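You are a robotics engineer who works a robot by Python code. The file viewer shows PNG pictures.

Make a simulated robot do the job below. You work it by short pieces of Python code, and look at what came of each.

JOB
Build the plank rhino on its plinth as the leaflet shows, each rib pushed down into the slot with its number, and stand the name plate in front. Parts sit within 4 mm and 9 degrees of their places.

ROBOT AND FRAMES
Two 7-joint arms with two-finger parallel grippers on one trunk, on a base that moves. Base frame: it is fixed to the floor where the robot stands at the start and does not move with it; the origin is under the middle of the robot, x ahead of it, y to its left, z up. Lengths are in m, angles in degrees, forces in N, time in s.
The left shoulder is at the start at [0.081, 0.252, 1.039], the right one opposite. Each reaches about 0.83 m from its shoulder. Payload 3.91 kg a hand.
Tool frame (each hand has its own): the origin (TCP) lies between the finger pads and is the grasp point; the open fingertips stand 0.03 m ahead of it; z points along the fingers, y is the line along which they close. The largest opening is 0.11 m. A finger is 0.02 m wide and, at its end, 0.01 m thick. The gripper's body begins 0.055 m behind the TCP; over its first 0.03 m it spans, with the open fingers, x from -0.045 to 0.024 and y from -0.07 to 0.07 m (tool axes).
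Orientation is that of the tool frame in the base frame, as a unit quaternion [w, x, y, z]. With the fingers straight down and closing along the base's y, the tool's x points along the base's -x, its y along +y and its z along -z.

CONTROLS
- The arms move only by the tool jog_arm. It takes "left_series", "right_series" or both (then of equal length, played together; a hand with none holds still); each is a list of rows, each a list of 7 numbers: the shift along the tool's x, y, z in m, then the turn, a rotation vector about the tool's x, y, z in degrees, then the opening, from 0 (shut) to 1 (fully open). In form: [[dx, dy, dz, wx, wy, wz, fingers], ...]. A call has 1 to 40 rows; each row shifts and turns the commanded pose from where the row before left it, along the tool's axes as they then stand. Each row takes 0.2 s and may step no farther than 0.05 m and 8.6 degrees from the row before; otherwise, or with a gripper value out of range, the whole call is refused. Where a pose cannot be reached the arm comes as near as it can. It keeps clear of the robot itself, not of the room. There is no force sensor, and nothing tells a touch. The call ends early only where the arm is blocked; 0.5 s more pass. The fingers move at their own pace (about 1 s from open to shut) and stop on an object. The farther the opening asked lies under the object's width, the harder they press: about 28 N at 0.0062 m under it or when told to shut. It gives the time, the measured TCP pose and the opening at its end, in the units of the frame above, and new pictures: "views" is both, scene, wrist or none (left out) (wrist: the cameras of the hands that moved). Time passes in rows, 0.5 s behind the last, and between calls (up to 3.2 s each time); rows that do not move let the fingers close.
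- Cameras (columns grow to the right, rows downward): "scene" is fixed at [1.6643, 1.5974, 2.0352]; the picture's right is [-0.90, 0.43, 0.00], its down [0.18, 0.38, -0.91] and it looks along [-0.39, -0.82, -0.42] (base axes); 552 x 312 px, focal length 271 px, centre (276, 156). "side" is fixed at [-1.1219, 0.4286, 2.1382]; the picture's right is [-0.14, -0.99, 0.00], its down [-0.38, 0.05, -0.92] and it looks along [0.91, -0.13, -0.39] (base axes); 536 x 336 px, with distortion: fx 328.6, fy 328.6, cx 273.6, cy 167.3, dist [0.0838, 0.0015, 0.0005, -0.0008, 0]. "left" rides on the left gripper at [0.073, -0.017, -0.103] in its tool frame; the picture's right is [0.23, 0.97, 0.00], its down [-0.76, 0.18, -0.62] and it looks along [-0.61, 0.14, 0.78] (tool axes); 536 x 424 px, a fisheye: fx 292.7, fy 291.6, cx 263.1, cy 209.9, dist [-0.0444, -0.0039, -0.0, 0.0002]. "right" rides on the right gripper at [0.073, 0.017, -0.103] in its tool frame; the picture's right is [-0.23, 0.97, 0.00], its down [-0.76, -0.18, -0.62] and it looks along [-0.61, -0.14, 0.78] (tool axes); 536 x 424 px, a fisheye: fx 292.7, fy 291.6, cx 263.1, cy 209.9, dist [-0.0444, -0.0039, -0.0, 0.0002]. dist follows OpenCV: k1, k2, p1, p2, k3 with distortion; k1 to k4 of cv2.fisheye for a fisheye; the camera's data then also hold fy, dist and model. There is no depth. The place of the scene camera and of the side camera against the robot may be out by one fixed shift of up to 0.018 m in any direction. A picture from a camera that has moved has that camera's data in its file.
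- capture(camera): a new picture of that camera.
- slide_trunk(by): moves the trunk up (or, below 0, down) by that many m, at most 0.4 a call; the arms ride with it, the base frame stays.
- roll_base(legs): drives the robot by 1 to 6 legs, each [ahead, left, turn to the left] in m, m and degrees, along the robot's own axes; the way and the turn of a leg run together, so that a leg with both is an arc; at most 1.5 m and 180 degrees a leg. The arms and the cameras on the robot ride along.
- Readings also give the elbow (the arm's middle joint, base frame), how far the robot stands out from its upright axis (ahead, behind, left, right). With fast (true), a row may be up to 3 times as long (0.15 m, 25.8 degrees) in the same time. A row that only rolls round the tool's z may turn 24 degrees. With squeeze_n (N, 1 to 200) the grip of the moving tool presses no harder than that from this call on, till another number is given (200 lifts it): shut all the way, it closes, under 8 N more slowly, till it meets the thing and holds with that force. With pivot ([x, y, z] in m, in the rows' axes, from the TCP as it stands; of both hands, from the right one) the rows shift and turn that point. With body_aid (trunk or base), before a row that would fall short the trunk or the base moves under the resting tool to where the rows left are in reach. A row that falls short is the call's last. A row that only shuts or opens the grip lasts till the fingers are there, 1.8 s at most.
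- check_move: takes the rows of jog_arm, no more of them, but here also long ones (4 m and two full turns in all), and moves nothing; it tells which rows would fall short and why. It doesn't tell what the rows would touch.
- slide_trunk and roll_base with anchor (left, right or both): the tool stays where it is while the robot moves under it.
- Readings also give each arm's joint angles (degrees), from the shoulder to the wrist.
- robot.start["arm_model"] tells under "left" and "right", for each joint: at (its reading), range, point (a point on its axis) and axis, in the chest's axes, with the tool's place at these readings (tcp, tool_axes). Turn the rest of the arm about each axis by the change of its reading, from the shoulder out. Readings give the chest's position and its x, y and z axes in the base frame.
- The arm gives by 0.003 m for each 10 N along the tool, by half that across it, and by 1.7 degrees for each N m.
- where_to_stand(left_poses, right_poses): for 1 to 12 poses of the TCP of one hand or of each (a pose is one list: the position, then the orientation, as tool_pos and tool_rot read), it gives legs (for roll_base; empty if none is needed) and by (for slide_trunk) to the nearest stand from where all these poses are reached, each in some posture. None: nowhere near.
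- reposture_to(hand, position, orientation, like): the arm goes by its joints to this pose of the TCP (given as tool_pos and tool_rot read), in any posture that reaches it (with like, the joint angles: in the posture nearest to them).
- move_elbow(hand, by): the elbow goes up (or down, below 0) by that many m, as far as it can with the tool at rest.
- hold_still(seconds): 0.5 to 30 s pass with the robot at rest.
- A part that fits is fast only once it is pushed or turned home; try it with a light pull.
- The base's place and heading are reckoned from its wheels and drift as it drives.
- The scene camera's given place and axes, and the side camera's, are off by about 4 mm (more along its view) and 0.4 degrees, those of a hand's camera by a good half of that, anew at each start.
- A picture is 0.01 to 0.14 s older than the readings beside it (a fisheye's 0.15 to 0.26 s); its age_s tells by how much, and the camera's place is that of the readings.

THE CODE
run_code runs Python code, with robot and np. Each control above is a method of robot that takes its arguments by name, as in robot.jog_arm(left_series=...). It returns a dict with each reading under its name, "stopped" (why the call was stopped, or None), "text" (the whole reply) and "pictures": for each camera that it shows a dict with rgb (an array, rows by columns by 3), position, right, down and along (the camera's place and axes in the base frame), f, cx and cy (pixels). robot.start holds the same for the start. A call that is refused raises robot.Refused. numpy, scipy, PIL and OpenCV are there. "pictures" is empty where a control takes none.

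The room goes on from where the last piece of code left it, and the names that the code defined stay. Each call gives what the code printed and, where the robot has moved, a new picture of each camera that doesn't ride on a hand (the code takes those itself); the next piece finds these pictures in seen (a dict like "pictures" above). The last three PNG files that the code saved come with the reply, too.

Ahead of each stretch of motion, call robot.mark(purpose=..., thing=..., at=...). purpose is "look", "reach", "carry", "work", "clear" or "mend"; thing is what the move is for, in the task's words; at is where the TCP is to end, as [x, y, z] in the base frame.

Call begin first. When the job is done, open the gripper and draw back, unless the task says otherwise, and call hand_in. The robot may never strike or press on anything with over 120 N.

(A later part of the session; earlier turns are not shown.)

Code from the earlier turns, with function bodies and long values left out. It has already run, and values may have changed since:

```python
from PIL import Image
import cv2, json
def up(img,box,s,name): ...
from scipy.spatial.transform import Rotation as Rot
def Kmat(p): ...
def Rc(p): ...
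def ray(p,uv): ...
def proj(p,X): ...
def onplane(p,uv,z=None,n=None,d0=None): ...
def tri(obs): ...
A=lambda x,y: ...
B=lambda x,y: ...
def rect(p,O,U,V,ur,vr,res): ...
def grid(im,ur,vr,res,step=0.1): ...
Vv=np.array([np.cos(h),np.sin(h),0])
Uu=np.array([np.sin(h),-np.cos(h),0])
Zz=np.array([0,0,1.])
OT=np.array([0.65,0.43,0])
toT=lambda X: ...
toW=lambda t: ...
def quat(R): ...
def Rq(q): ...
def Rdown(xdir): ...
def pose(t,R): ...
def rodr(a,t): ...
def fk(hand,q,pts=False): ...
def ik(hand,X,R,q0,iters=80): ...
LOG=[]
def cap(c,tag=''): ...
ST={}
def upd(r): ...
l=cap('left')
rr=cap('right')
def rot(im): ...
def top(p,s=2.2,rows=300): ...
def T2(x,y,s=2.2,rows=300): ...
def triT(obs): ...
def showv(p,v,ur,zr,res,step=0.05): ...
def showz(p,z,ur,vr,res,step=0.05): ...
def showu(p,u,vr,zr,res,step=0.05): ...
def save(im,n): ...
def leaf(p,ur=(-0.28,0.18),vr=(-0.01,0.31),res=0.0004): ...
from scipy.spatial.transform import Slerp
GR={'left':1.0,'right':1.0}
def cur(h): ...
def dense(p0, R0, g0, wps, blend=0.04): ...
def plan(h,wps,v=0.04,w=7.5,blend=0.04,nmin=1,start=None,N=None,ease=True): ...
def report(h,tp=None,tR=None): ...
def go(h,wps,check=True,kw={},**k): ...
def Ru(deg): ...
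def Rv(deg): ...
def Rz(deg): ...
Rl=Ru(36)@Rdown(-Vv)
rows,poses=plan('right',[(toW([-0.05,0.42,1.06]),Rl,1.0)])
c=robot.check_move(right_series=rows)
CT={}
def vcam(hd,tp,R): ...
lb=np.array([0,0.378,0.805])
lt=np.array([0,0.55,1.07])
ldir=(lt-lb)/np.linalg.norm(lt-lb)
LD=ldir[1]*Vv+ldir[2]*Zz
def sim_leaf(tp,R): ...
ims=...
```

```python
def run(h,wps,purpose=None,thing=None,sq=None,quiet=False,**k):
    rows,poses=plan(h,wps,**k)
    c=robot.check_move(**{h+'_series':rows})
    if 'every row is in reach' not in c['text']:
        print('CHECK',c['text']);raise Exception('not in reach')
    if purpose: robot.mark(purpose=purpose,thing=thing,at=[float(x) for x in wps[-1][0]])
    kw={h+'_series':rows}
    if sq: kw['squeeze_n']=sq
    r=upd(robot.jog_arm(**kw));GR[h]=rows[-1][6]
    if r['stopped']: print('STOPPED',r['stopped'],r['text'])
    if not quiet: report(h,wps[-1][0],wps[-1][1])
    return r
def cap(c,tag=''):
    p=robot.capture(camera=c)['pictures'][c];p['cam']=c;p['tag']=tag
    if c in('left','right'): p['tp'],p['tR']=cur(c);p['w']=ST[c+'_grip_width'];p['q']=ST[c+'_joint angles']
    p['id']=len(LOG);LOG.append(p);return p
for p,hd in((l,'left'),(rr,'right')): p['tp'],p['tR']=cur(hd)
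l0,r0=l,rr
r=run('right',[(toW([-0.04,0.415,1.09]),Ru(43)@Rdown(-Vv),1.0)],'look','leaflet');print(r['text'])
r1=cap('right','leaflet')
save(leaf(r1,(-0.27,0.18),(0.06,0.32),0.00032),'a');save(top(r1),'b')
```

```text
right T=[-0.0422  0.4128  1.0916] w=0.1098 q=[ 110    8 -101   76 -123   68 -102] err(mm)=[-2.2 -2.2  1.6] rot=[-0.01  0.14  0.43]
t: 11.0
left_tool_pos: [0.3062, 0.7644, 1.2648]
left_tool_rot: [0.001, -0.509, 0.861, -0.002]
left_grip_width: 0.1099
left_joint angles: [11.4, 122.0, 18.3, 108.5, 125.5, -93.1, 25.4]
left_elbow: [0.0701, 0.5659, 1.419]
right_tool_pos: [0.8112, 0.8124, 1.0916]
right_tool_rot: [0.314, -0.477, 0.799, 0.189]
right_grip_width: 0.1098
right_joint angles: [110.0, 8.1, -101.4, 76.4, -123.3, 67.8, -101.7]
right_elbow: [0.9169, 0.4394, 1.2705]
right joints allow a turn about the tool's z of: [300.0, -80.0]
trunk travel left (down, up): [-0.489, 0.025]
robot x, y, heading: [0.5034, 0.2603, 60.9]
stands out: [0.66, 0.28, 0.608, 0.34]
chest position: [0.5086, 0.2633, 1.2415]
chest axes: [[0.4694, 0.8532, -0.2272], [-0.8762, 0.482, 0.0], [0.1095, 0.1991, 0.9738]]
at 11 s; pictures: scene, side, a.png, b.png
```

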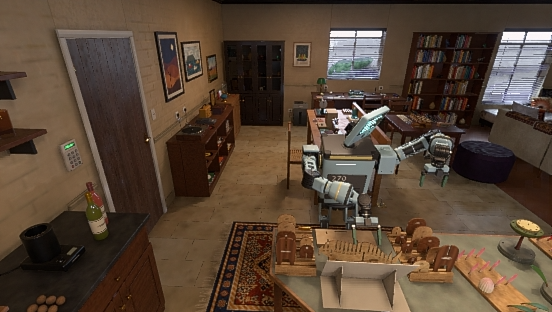

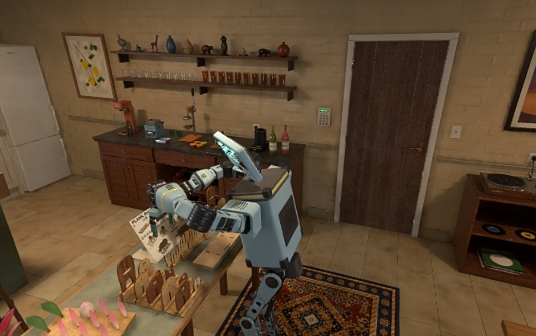

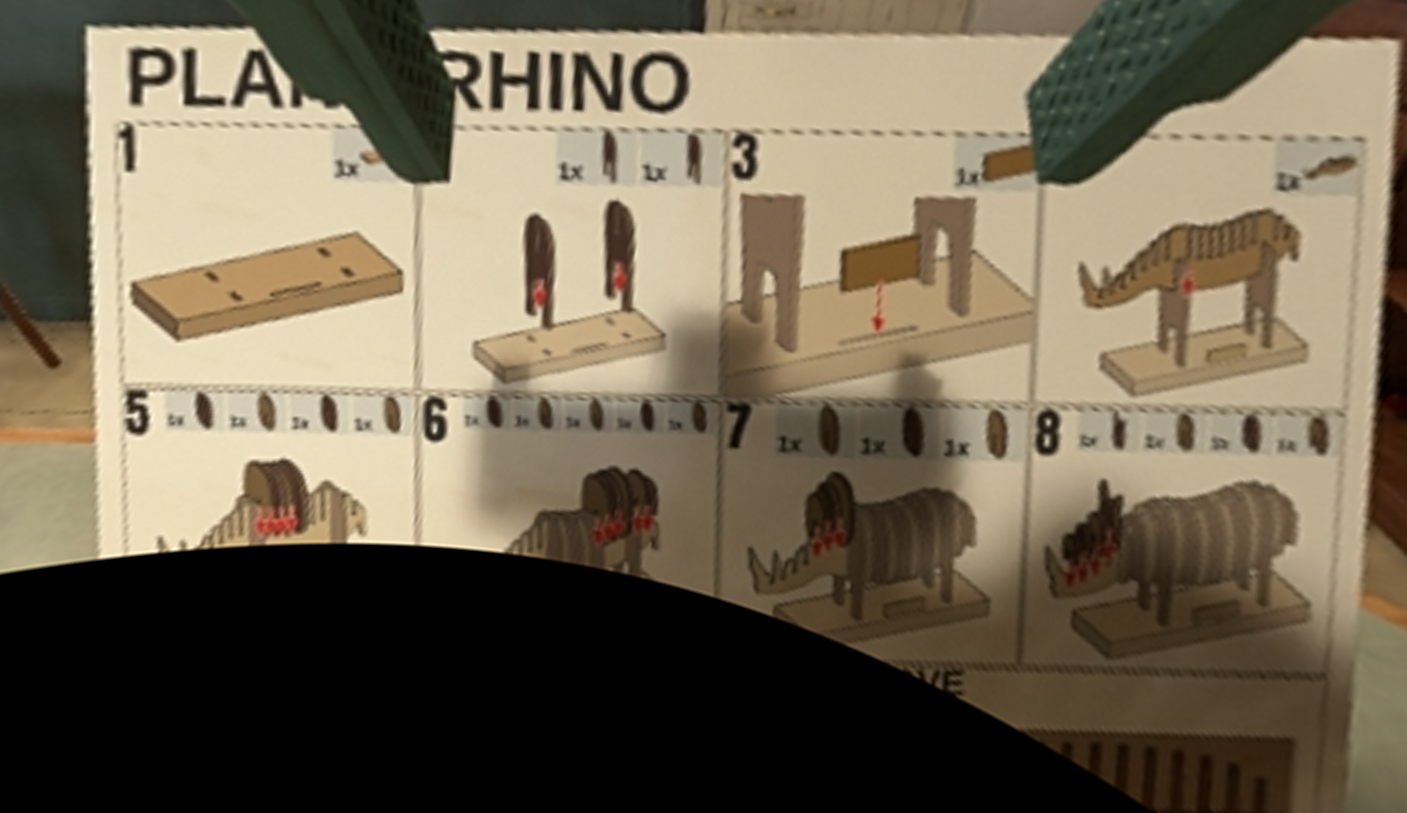

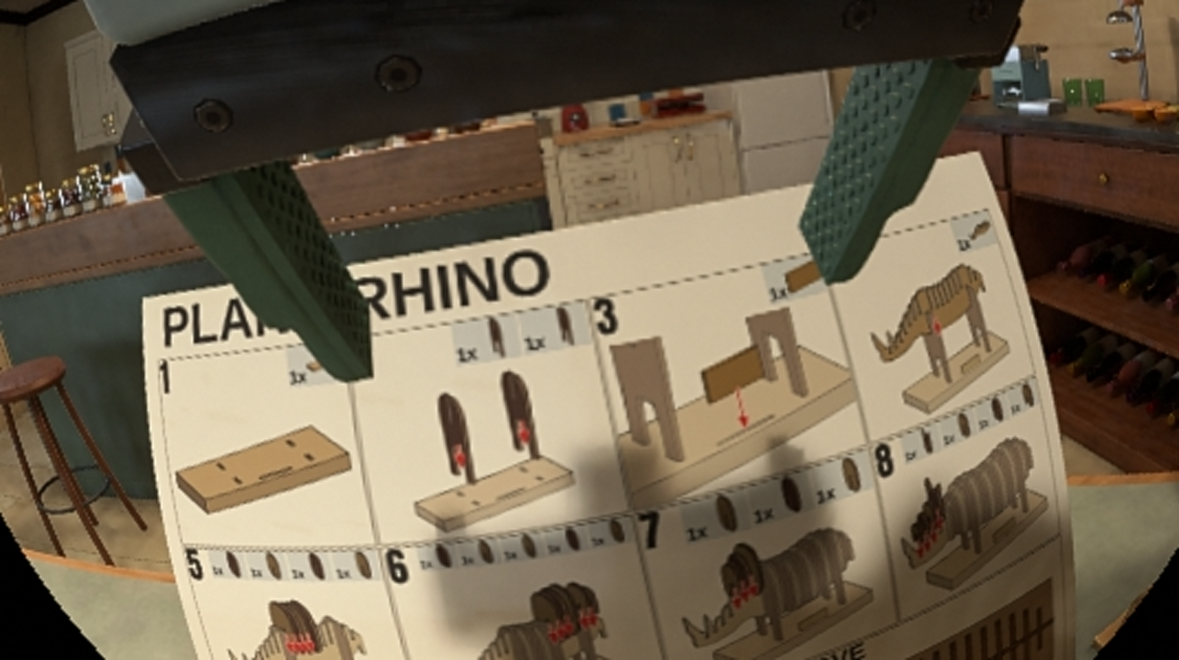

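```python
l1=cap('left');l2=cap('left')
for p in (l0,l1,l2,r0,r1):
    print(p['position'],p['along'],p['tp'],p['tR'].T@(p['position']-p['tp']),(Rc(p)@p['tR'])[2],(Rc(p)@p['tR'])[0])
print(np.abs(l1['rgb'].astype(int)-l2['rgb']).mean())
g=lambda p:cv2.cvtColor(p['rgb'],cv2.COLOR_RGB2GRAY)
pts=cv2.goodFeaturesToTrack(g(l0)[:200],60,0.05,10)
q,s_,e=cv2.calcOpticalFlowPyrLK(g(l0),g(l1),pts,None)
print(np.median((q-pts)[:,0],axis=0))
X=onplane(l0,pts[:,0],0.85);print(np.median(proj(l1,X)-pts[:,0],axis=0))
print(repr(l1['position'][0]))
save(leaf(r1,(-0.25,0.18),(0.10,0.20),0.00022),'a')
save(leaf(r0,(-0.25,0.18),(-0.01,0.20),0.0003),'b')
```

```text
[0.2837 0.6916 1.3687] [ 0.1705  0.5987 -0.7826] [0.3045 0.7629 1.2657] [ 0.0725 -0.0166 -0.1029] [-0.607   0.1427  0.7818] [ 0.2279  0.9737 -0.0008]
[0.2844 0.6929 1.3674] [ 0.1709  0.5976 -0.7834] [0.3062 0.7644 1.2648] [ 0.0732 -0.0158 -0.1025] [-0.6062  0.1418  0.7826] [0.2281 0.9737 0.0002]
[0.2844 0.6929 1.3674] [ 0.1709  0.5976 -0.7834] [0.3062 0.7644 1.2648] [ 0.0732 -0.0158 -0.1025] [-0.6062  0.1418  0.7826] [0.2281 0.9737 0.0002]
[0.6411 0.6487 1.3863] [ 0.4197  0.4623 -0.7811] [0.6924 0.7053 1.2813] [ 0.0742  0.0174 -0.1051] [-0.6063 -0.143   0.7823] [-0.2267  0.9739  0.0023]
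[0.7374 0.7128 1.1163] [ 0.5874  0.7936 -0.1583] [0.8112 0.8124 1.0916] [ 0.0729  0.0179 -0.1017] [-0.607  -0.1419  0.7819] [-0.2268  0.974   0.0006]
1.3001120576363465
[ 0.0622 -0.0857]
[ 0.2553 -0.1468]
np.float64(0.2844)
at 11 s; pictures: a.png, b.png
```

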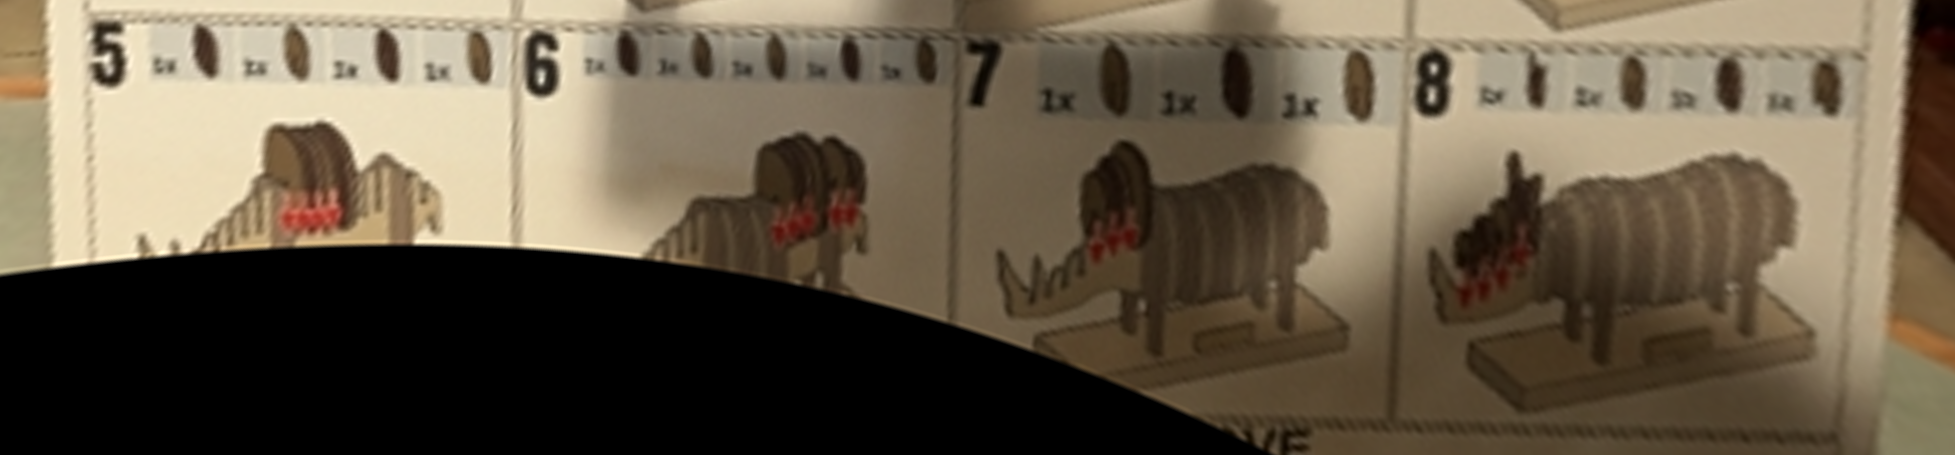

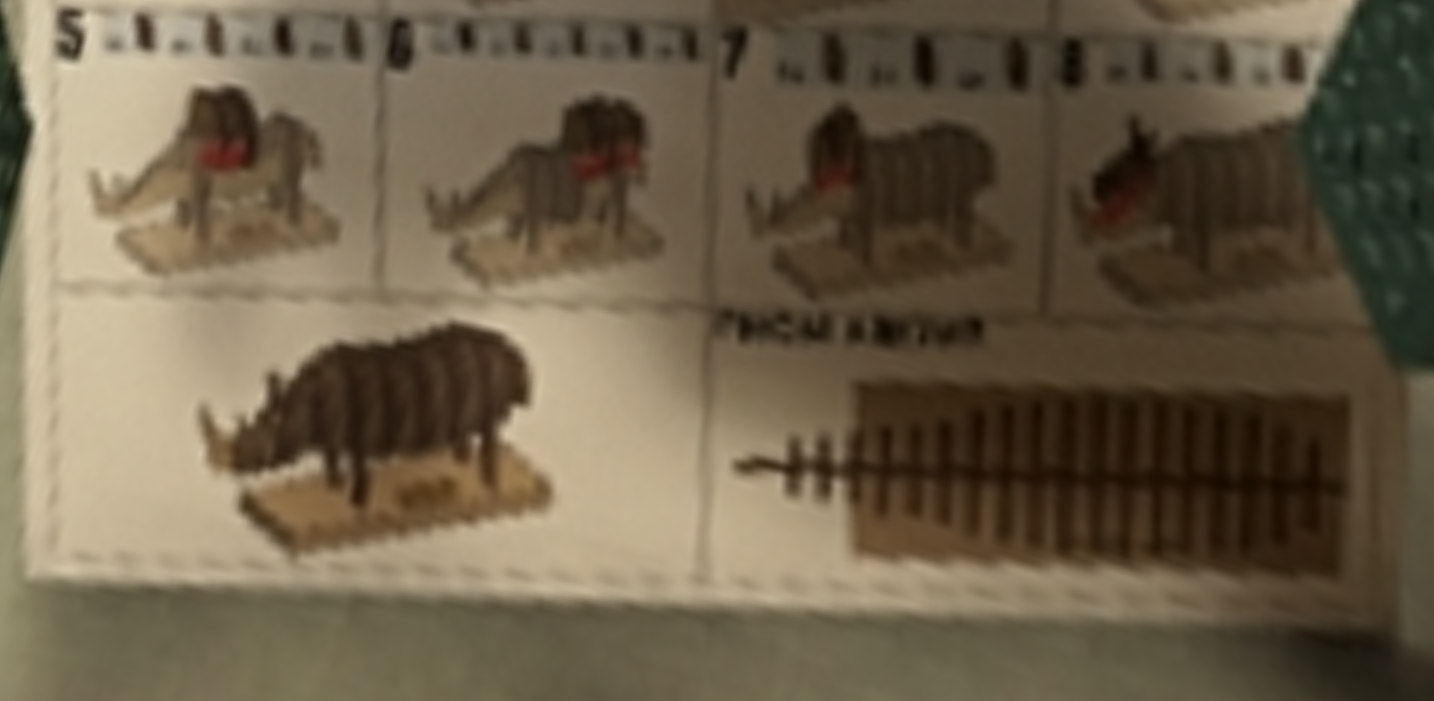

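```python
def campose(p):
    hd=p['cam'];s=1 if hd=='right' else -1
    M=np.array([[-0.2272*s,0.9738,0],[-0.7612,-0.1776*s,-0.6237],[-0.6073,-0.1417*s,0.7817]])
    U_,_,V_=np.linalg.svd(M);M=U_@V_
    R=Rc(p).T@M;U_,_,V_=np.linalg.svd(R);R=U_@V_
    return p['position']-R@np.array([0.073,0.017*s,-0.103]),R
def avgpose(p):
    a,Ra=campose(p);b,Rb=p['tp'],p['tR']
    return (a+b)/2,Rot.from_matrix([Ra,Rb]).mean().as_matrix()
CMD={'right':avgpose(r1),'left':avgpose(l1)}
HIST=[]
def run(h,wps,purpose=None,thing=None,sq=None,quiet=False,**k):
    rows,poses=plan(h,wps,start=CMD[h],**k)
    c=robot.check_move(**{h+'_series':rows})
    if 'every row is in reach' not in c['text']:
        print('CHECK',c['text']);raise Exception('not in reach')
    if purpose: robot.mark(purpose=purpose,thing=thing,at=[float(x) for x in wps[-1][0]])
    kw={h+'_series':rows}
    if sq: kw['squeeze_n']=sq
    r=upd(robot.jog_arm(**kw));GR[h]=rows[-1][6];CMD[h]=poses[-1]
    HIST.append((h,CMD[h],cur(h),ST[h+'_joint angles']))
    if r['stopped']: print('STOPPED',r['stopped'],r['text'])
    if not quiet: report(h,wps[-1][0],wps[-1][1])
    return r
def cap(c,tag='',n=3):
    ps=[robot.capture(camera=c)['pictures'][c] for i in range(n)]
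    p=ps[-1];p['rgb']=np.round(np.mean([q['rgb'] for q in ps],axis=0)).astype(np.uint8);p['cam']=c;p['tag']=tag
    if c in('left','right'):
        p['tp'],p['tR']=cur(c);p['w']=ST[c+'_grip_width'];p['q']=ST[c+'_joint angles'];p['cmd']=CMD[c]
    p['id']=len(LOG);LOG.append(p);return p
def chest():
    return np.array(ST['chest position']),np.array(ST['chest axes']).T
def ikT(h,t,R,q0=None):
    C,CR=chest();q,e,mg=ik(h,CR.T@(toW(t)-C),CR.T@R,q0 if q0 is not None else ST[h+'_joint angles'])
    return np.round(q),round(e,4),round(mg),toT(C+CR@fk(h,q,True)[2][3]).round(2)
print(ikT('right',[0.32,0.04,1.08],Ru(12)@Rdown(-Vv)))
print(ikT('right',[0.34,0.03,1.08],Ru(10)@Rdown(-Vv)))
print(ikT('left',[-0.44,0.04,1.08],Ru(12)@Rdown(-Vv),[80,70,-70,130,80,-80,50]))
def simview(hd,t,R,pts):
    p=vcam(hd,toW(t),R);im=(rr if hd=='right' else l)['rgb'].copy()//2
    for X in pts: cv2.polylines(im,[proj(p,[toW(x) for x in X]).astype(np.int32)],False,(255,255,0),1)
    return rot(im)
def ell(u,v,w,z0,z1): return [[u+w/2*np.cos(a),v,(z0+z1)/2+(z1-z0)/2*np.sin(a)] for a in np.linspace(0,6.283,30)]
pts=[ell(0.36,0.045+0.082*i,0.12,0.82,0.96) for i in range(4)]+[ell(0.36,0.375,0.11,0.82,1.045)]+[ell(0.24,0.045+0.082*i,0.07,0.82,0.89) for i in range(4)]
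save(np.hstack([simview('right',[0.32,0.04,1.08],Ru(12)@Rdown(-Vv),pts),simview('right',[0.32,0.02,1.10],Ru(10)@Rdown(-Vv),pts)]),'a')
```

```text
(array([  91.,   99.,  -71.,  144.,  -92.,   84., -129.]), np.float64(0.0379), 0, array([ 0.54, -0.22,  1.25]))
(array([  87.,  103.,  -68.,  144.,  -90.,   83., -134.]), np.float64(0.0277), 0, array([ 0.54, -0.24,  1.26]))
(array([ 69., 108., -54., 144.,  90., -75.,  43.]), np.float64(0.017), 0, array([-0.62, -0.25,  1.3 ]))
at 11 s; pictures: a.png
```

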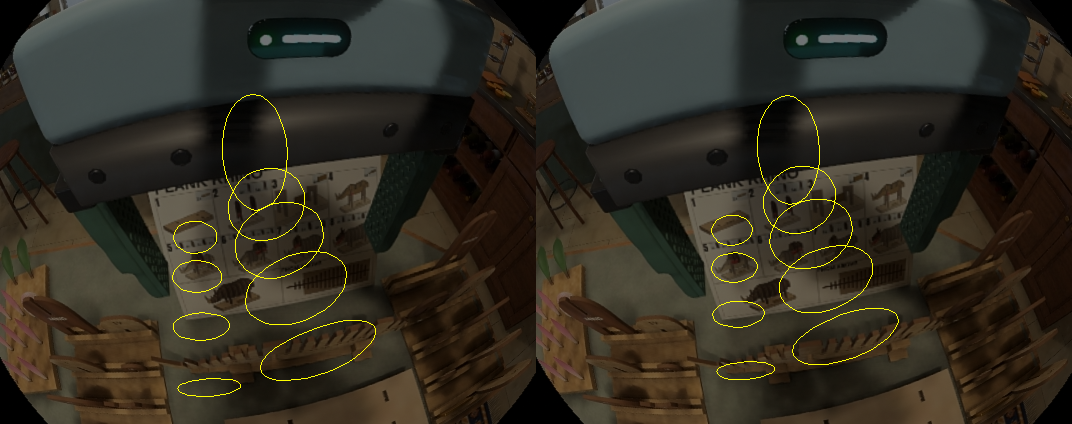

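```python
c=[([0.41,0.06,1.07],Rz(15)@Ru(20)@Rdown(-Vv)),([0.40,0.06,1.10],Rz(20)@Ru(18)@Rdown(-Vv)),([0.42,0.04,1.08],Rz(25)@Ru(20)@Rdown(-Vv)),([0.18,0.10,1.08],Rz(-25)@Ru(20)@Rdown(-Vv))]
ims=[]
for t,R in c: print(ikT('right',t,R),toT(vcam('right',toW(t),R)['position']));ims.append(simview('right',t,R,pts))
save(np.vstack([np.hstack(ims[:2]),np.hstack(ims[2:])]),'a')
```

```text
(array([  88.,  113.,  -76.,  137.,  -90.,   66., -170.]), np.float64(0.0), 2, array([ 0.53, -0.29,  1.27])) [ 0.4205 -0.0466  1.1434]
(array([  97.,  110.,  -75.,  136.,  -84.,   76., -172.]), np.float64(0.0046), 0, array([ 0.53, -0.28,  1.25])) [ 0.4189 -0.0428  1.1771]
(array([ 110.,  117.,  -90.,  136.,  -86.,   77., -172.]), np.float64(0.0488), 0, array([ 0.52, -0.32,  1.22])) [ 0.4489 -0.0631  1.1534]
(array([ 119.,   54., -101.,  144., -101.,   92.,  -63.]), np.float64(0.0155), 0, array([0.46, 0.02, 1.29])) [0.1196 0.0116 1.1534]
at 11 s; pictures: a.png
```

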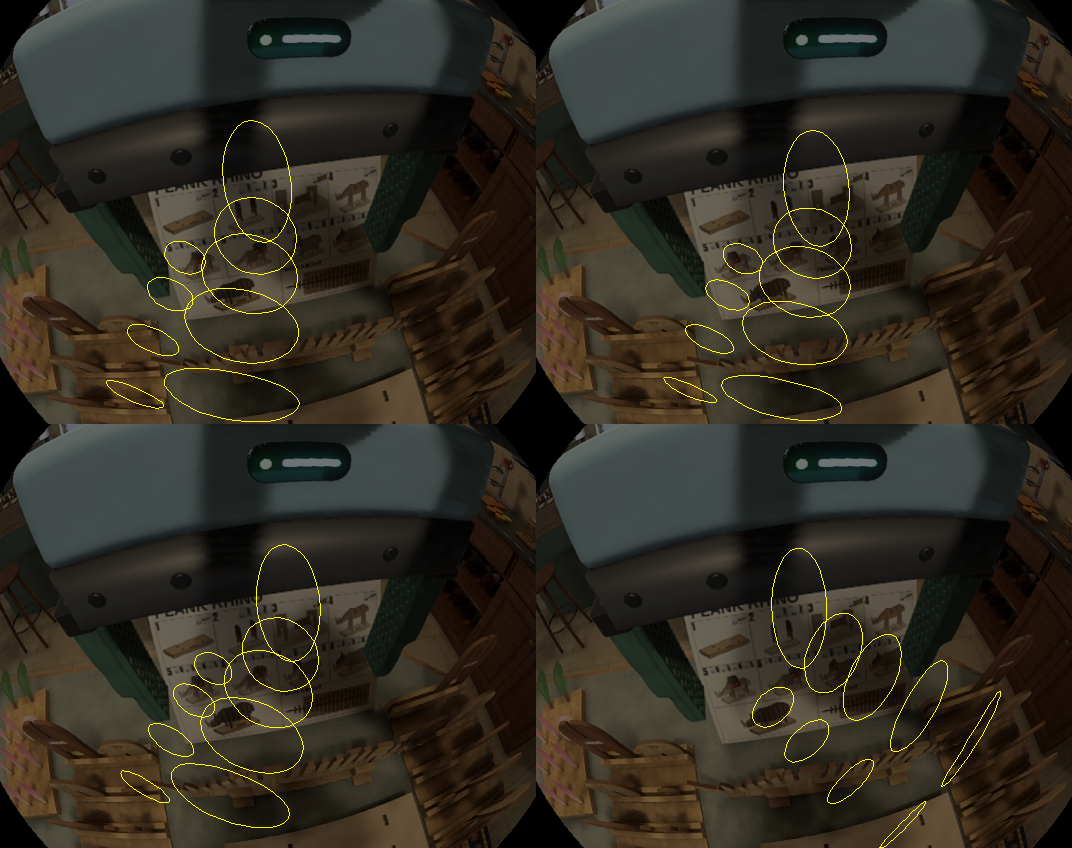

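```python
r=run('right',[(toW([0.10,0.28,1.13]),Rz(2)@Ru(28)@Rdown(-Vv),1.0,0.1),(toW([0.36,0.13,1.11]),Rz(6)@Ru(18)@Rdown(-Vv),1.0,0.1),(toW([0.41,0.065,1.08]),Rz(8)@Ru(18)@Rdown(-Vv),1.0)],'look','ribs and legs in the right rack')
r2=cap('right','rackR');save(top(r2,2.6),'a')
```

```text
right T=[0.4105 0.0641 1.0805] w=0.1098 q=[ 120  110  -97  137  -94   83 -160] err(mm)=[ 0.5 -0.9  0.5] rot=[-0.08  0.12 -0.48]
at 15 s; pictures: scene, side, a.png
```

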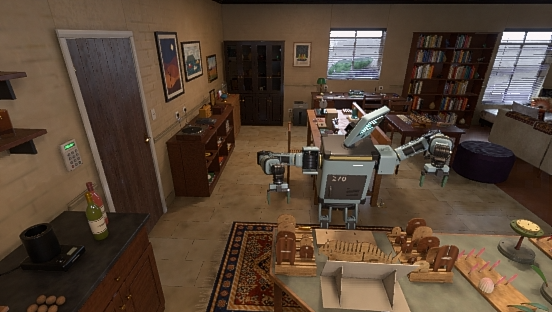

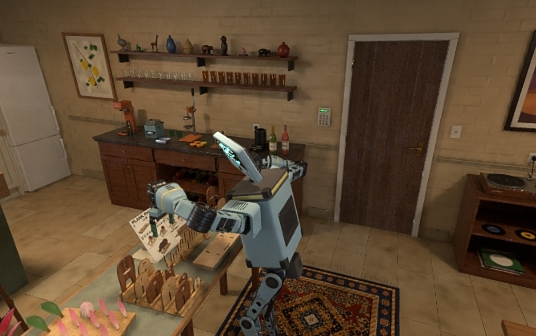

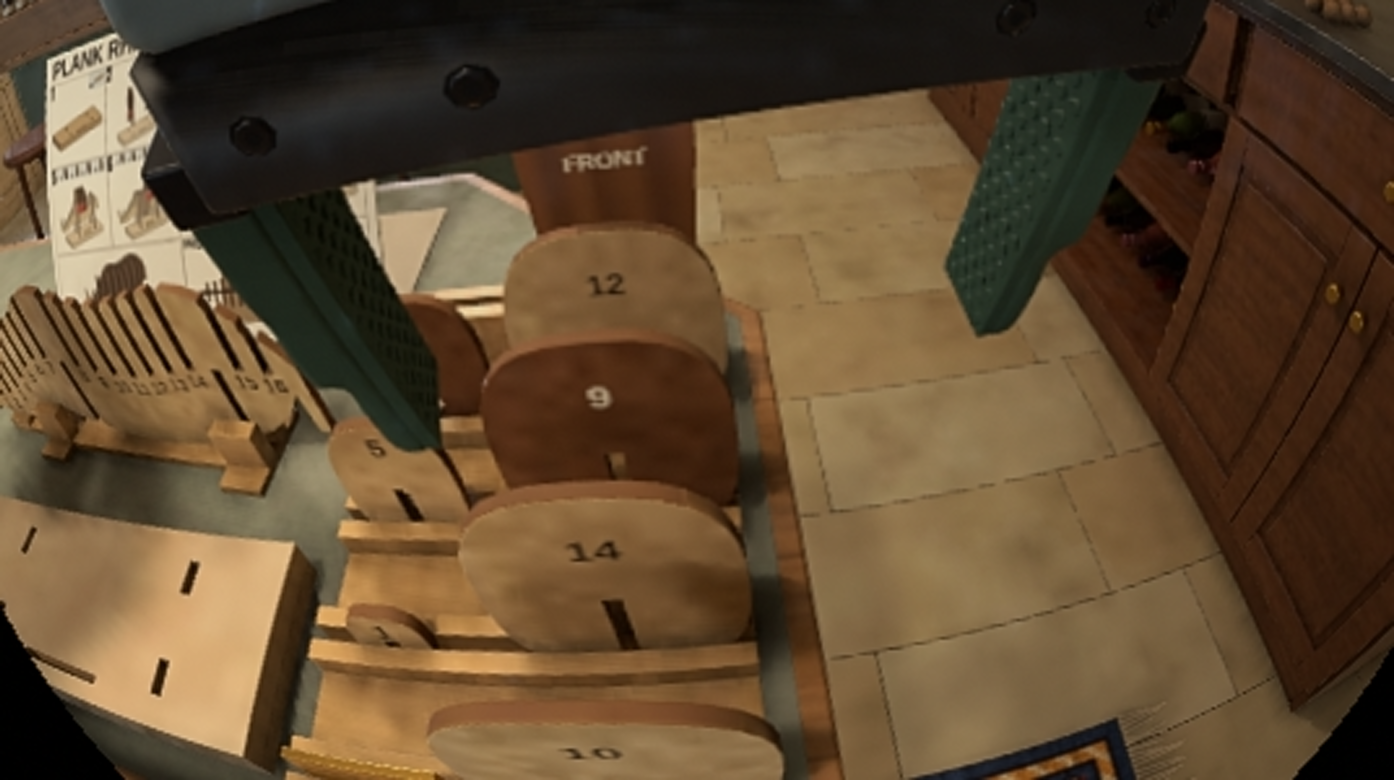

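```python
t=[-0.47,0.085,1.10];R=Rz(0)@Ru(15)@Rdown(-Vv)
print(ikT('left',t,R,[100,100,-80,137,90,-80,30]))
q=ikT('left',t,R,[100,100,-80,137,90,-80,30])[0]
robot.mark(purpose='reach',thing='hind leg',at=[float(x) for x in toW(t)])
r=upd(robot.reposture_to(hand='left',position=[float(x) for x in toW(t)],orientation=quat(R),like=[float(x) for x in q]));print(r['text'])
CMD['left']=(toW(t),R);report('left',toW(t),R)
l2=cap('left','rackL');save(top(l2,2.6),'a')
```

```text
(array([ 82., 102., -61., 137.,  90., -80.,  37.]), np.float64(0.0), 7, array([-0.63, -0.23,  1.26]))
t: 18.0
left_tool_pos: [0.278, 0.7313, 1.1007]
left_tool_rot: [0.112, -0.504, 0.854, 0.067]
left_grip_width: 0.1099
left_joint angles: [76.3, 103.3, -55.4, 137.0, 91.0, -78.8, 36.5]
left_elbow: [-0.0075, 0.5274, 1.2737]
right_tool_pos: [1.0409, 0.2894, 1.0808]
right_tool_rot: [0.128, -0.558, 0.815, 0.088]
right_grip_width: 0.1098
right_joint angles: [121.0, 110.1, -97.5, 137.1, -93.6, 83.5, -160.3]
right_elbow: [0.9848, -0.0649, 1.2036]
trunk travel left (down, up): [-0.489, 0.025]
robot x, y, heading: [0.5034, 0.2602, 60.9]
stands out: [0.331, 0.28, 0.654, 0.641]
chest position: [0.5092, 0.2648, 1.2386]
chest axes: [[0.4683, 0.8513, -0.2364], [-0.8762, 0.482, 0.0], [0.114, 0.2072, 0.9716]]
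left T=[-0.471   0.0856  1.1007] w=0.1099 q=[ 76 103 -55 137  91 -79  36] err(mm)=[-1.   0.6  0.7] rot=[-0.    0.09 -0.19]
at 18 s; pictures: scene, side, a.png
```

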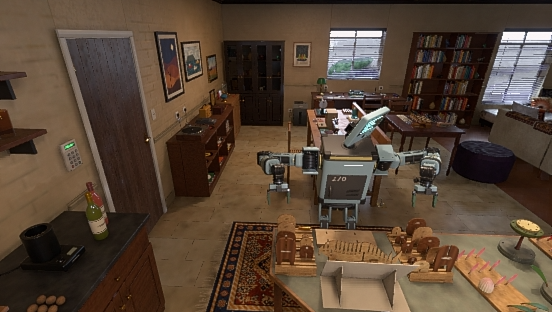

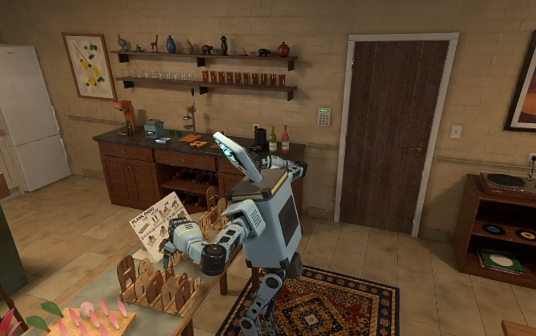

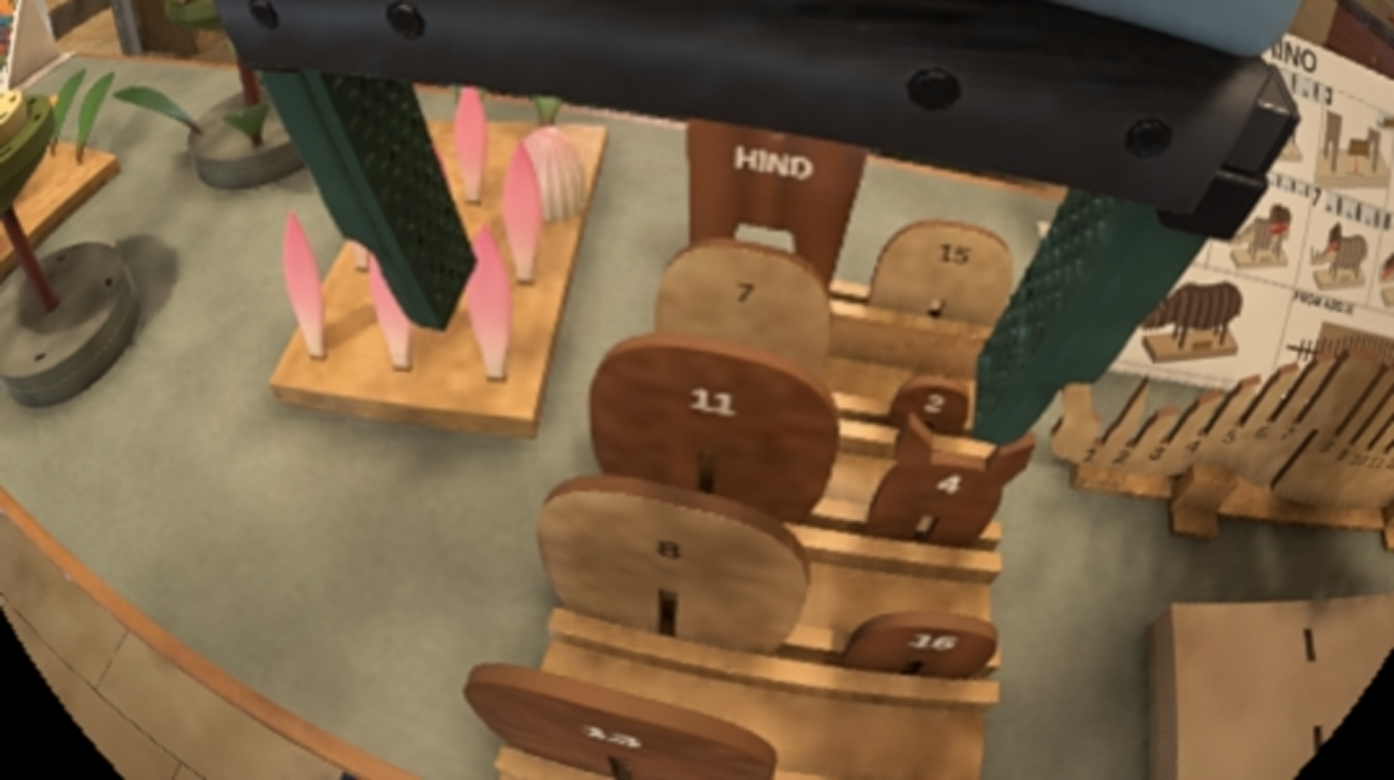

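```python
for p,hd in((l0,'left'),(r0,'right')): p['cam']=hd
ims=[showv(p,0.371,(-0.58,-0.32),(0.80,1.07),0.0006,0.02) for p in(l0,l2,r0)]
save(np.hstack(ims),'a')
ims=[showv(p,0.371,(0.18,0.44),(0.80,1.07),0.0006,0.02) for p in(r0,r2)]
save(np.hstack(ims),'b')
ims=[showv(p,0.284,(-0.33,0.22),(0.79,0.97),0.0005,0.02) for p in(l2,r2,l0)]
save(np.vstack(ims),'c')
```

```text
at 18 s; pictures: a.png, b.png, c.png
```

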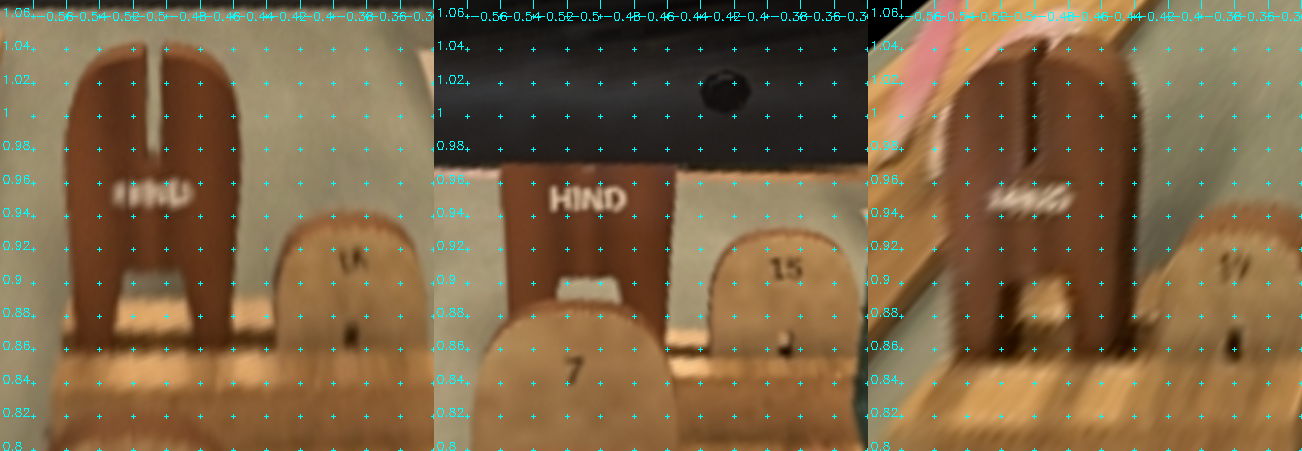

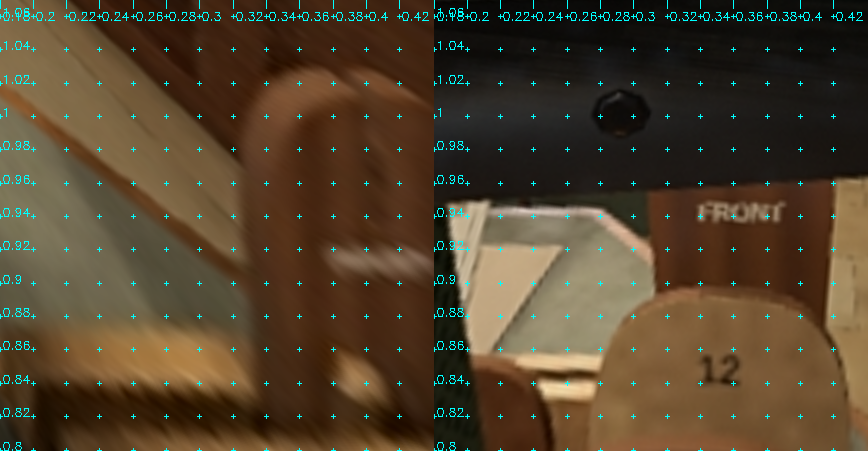

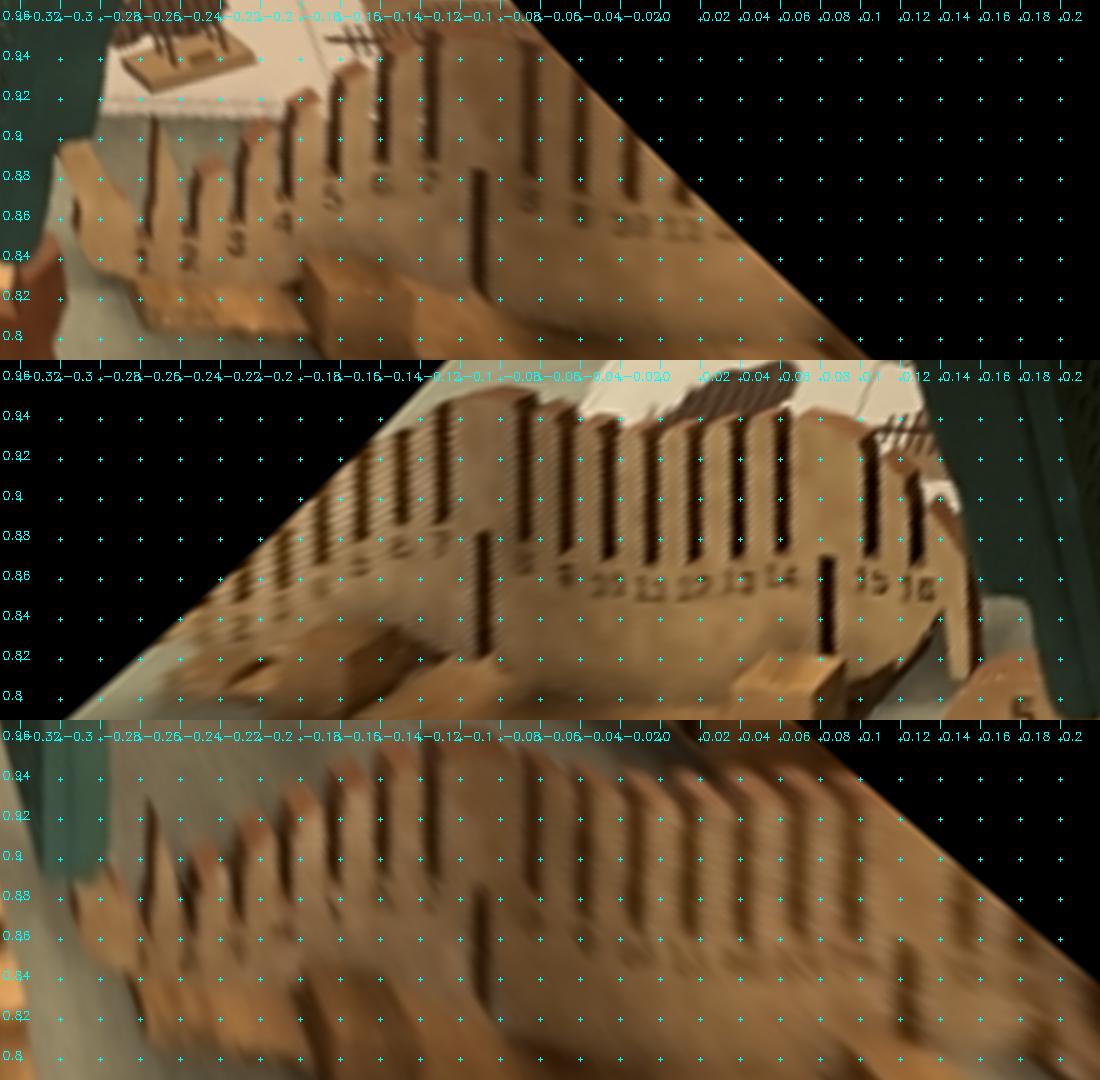

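```python
def pv(p,u,v,z): return (p,proj(p,toW([u,v,z])))
print('FRONT text',triT([pv(r0,0.391,0.371,0.912),pv(r2,0.364,0.371,0.942)]))
print('HIND text',triT([pv(l0,-0.4885,0.371,0.9535),pv(l2,-0.4875,0.371,0.9505),pv(r0,-0.482,0.371,0.950)]))
print('spine fore slot top',triT([pv(l2,-0.0905,0.284,0.8845),pv(r2,-0.0885,0.284,0.8835),pv(l0,-0.090,0.284,0.886)]))
print('spine hind slot top',triT([pv(r2,0.0835,0.284,0.871),pv(l0,0.122,0.284,0.85)]))
ims=[showv(p,0.387,(0.26,0.44),(0.80,1.07),0.0006,0.02) for p in(r0,r2)]
save(np.hstack(ims),'b')
ims=[showz(p,0.828,(-0.23,0.20),(0.02,0.20),0.0005,0.02) for p in(l0,r2,r0,l2)]
save(np.vstack(ims),'c')
```

```text
FRONT text (array([0.3628, 0.3617, 0.9432]), [array([-0.8,  1.5]), array([ 1.1, -2.2])])
HIND text (array([-0.4877,  0.3746,  0.9468]), [array([-0.6, -0.8]), array([ 0. , -0.9]), array([1., 1.])])
spine fore slot top (array([-0.0889,  0.2848,  0.8835]), [array([-0.2, -0.1]), array([-0.1,  0.3]), array([ 0.2, -0.1])])
spine hind slot top (array([0.0926, 0.2733, 0.8783]), [array([ 0.2, -1. ]), array([-0.3,  0.7])])
at 18 s; pictures: b.png, c.png
```

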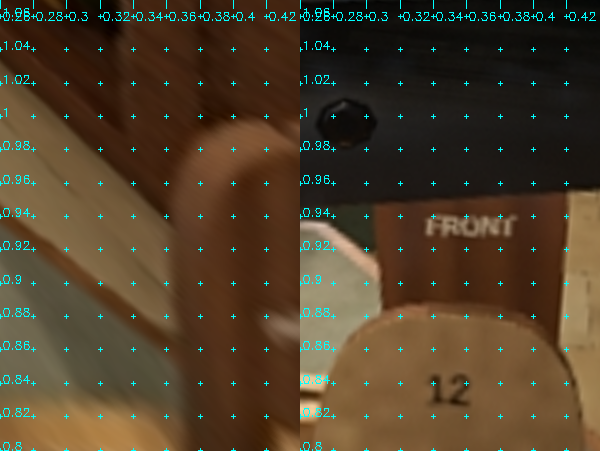

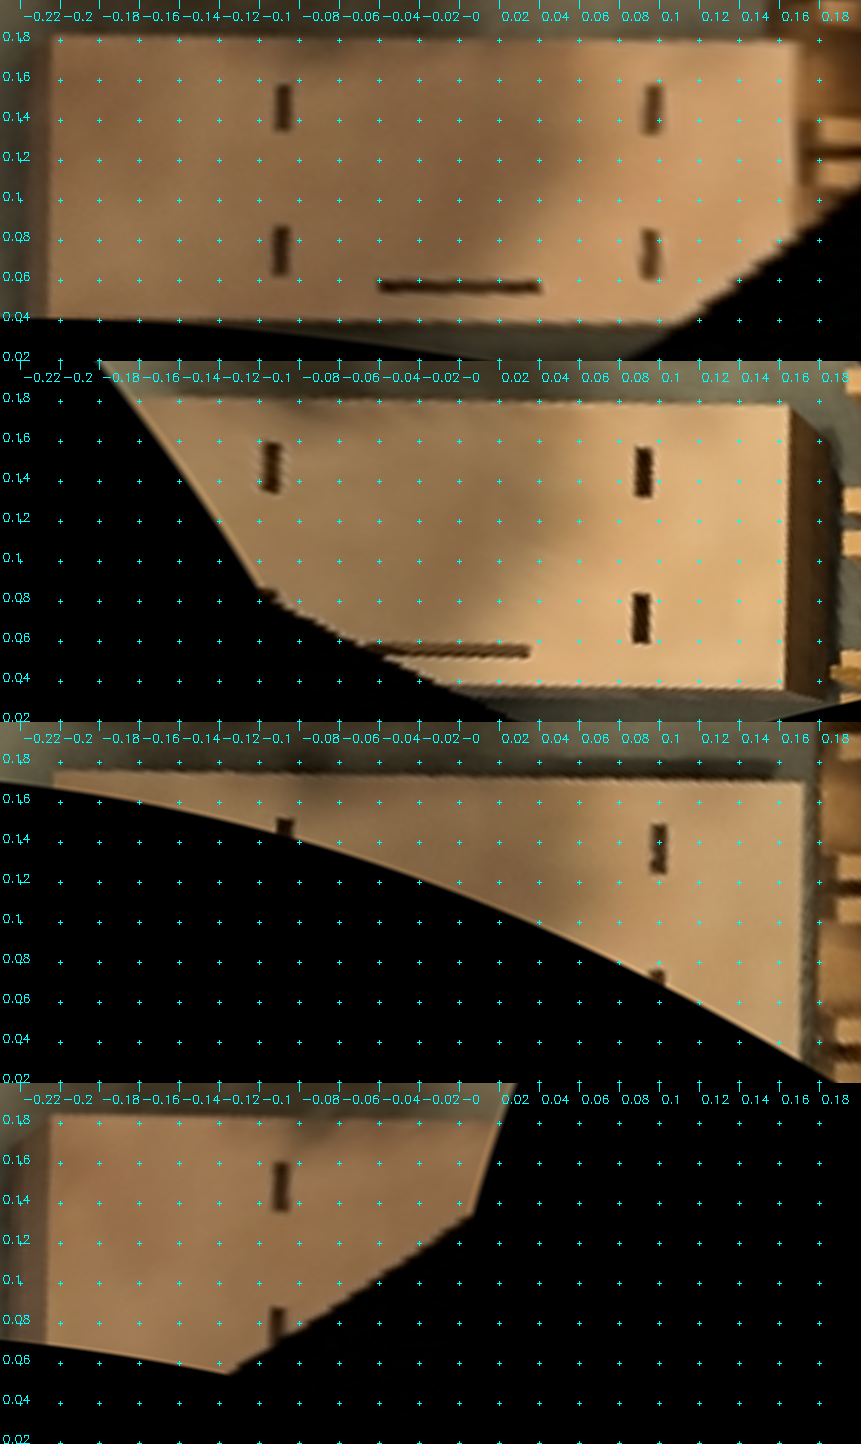

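```python
def run2(wl,wr,purpose=None,thing=None,at=None,sq=None,kl={},kr={},quiet=False,**k):
    a,_=plan('left',wl,start=CMD['left'],**{**k,**kl});b,_=plan('right',wr,start=CMD['right'],**{**k,**kr})
    n=max(len(a),len(b))
    a,pa=plan('left',wl,start=CMD['left'],**{**k,**kl,'N':n});b,pb=plan('right',wr,start=CMD['right'],**{**k,**kr,'N':n})
    c=robot.check_move(left_series=a,right_series=b)
    if 'every row is in reach' not in c['text'] or 'short' in c['text']:
        print('CHECK',c['text']);raise Exception('not in reach')
    if purpose: robot.mark(purpose=purpose,thing=thing,at=[float(x) for x in (wl if at=='left' else wr)[-1][0]])
    kw=dict(left_series=a,right_series=b)
    if sq: kw['squeeze_n']=sq
    r=upd(robot.jog_arm(**kw))
    for h,rows,ps,w in(('left',a,pa,wl),('right',b,pb,wr)):
        GR[h]=rows[-1][6];CMD[h]=ps[-1];HIST.append((h,CMD[h],cur(h),ST[h+'_joint angles']))
        if not quiet: report(h,w[-1][0],w[-1][1])
    if r['stopped']: print('STOPPED',r['stopped'],r['text'])
    return r
RD=Rdown(-Vv)
r=run2([(toW([-0.47,0.27,1.12]),Rz(45)@Ru(8)@RD,1.0)],[(toW([0.36,0.26,1.12]),Rz(-45)@Ru(8)@RD,1.0)],'reach','front leg and hind leg',at='right')
l3=cap('left');r3=cap('right');save(top(l3,2.4),'a');save(top(r3,2.4),'b')
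```

```text
left T=[-0.47    0.2706  1.1187] w=0.1099 q=[  88   61  -56   95   75 -109   73] err(mm)=[-0.   0.6 -1.3] rot=[0.06 0.25 0.02]
right T=[0.3602 0.2589 1.1193] w=0.1098 q=[ 120   64 -100   99  -90   93 -100] err(mm)=[ 0.2 -1.1 -0.7] rot=[-0.15  0.05 -0.17]
at 20 s; pictures: scene, side, a.png, b.png
```

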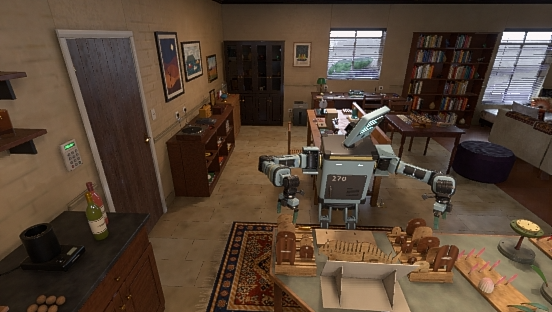

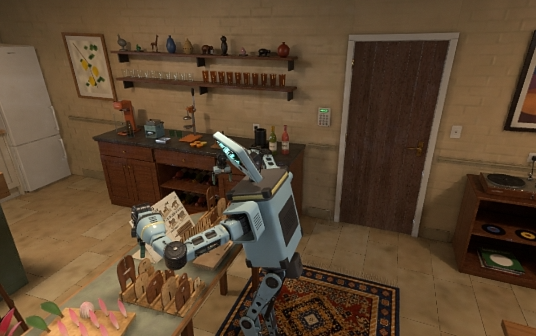

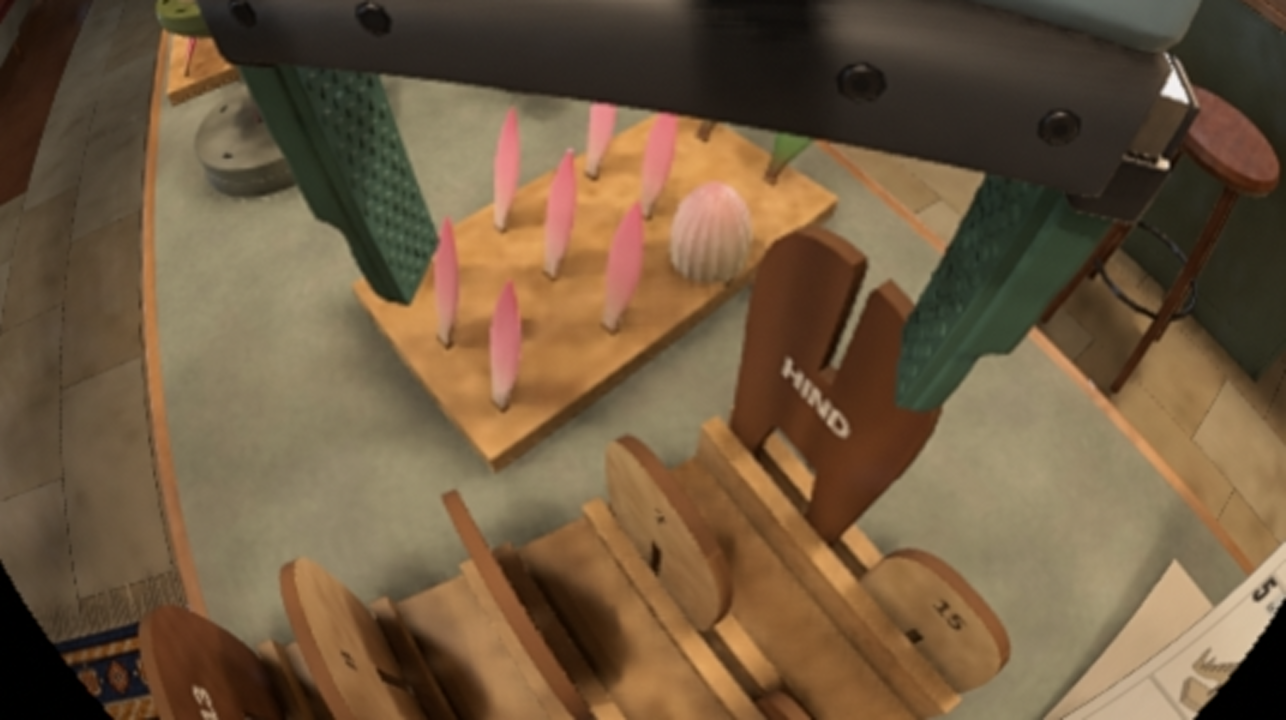

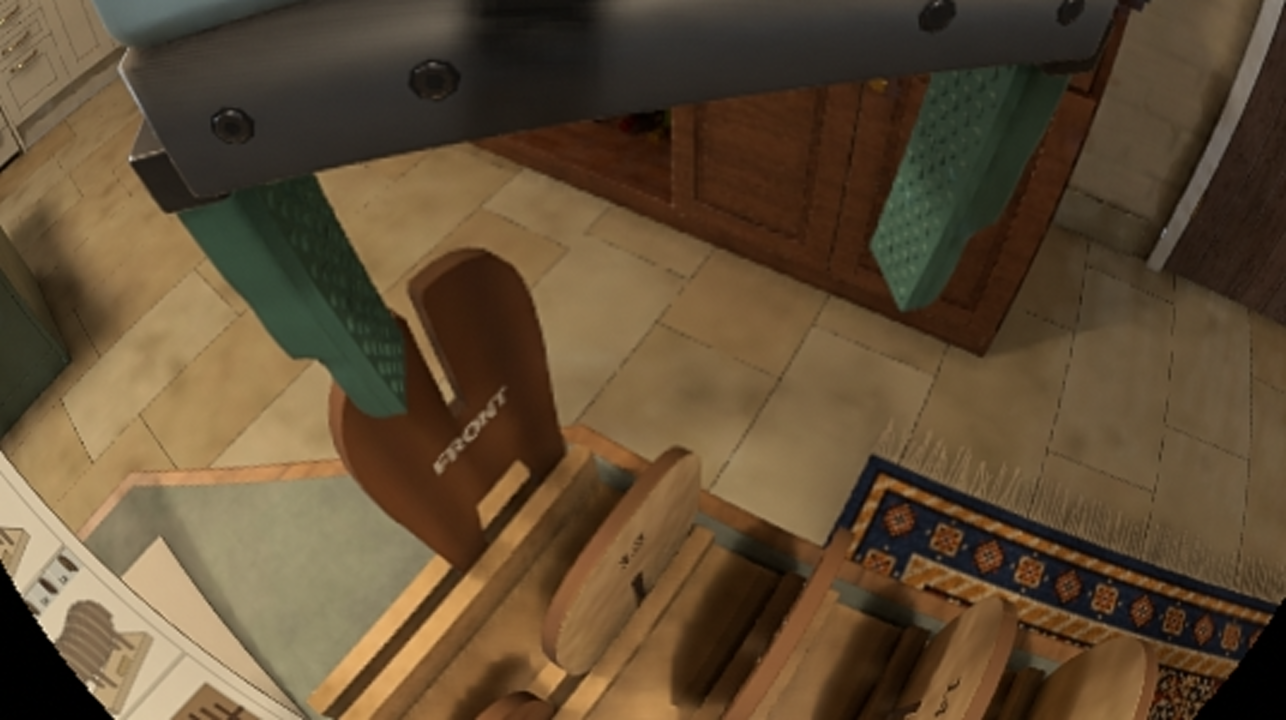

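```python
RL=Rdown(Uu);RR=Rdown(-Uu)
r=run2([(toW([-0.488,0.377,1.095]),RL,0.7)],[(toW([0.362,0.365,1.10]),RR,0.7)],'reach','front leg and hind leg',at='right')
l4=cap('left');r4=cap('right');save(top(l4,2.4),'a');save(top(r4,2.4),'b')
```

```text
left T=[-0.4876  0.3777  1.096 ] w=0.0767 q=[  95   40  -58   50   68 -106   96] err(mm)=[0.4 0.7 1. ] rot=[-0.19 -0.17  0.1 ]
right T=[0.3644 0.3631 1.1015] w=0.0771 q=[113  44 -98  61 -84  92 -74] err(mm)=[ 2.4 -1.9  1.5] rot=[ 0.    0.   -0.26]
at 22 s; pictures: scene, side, a.png, b.png
```

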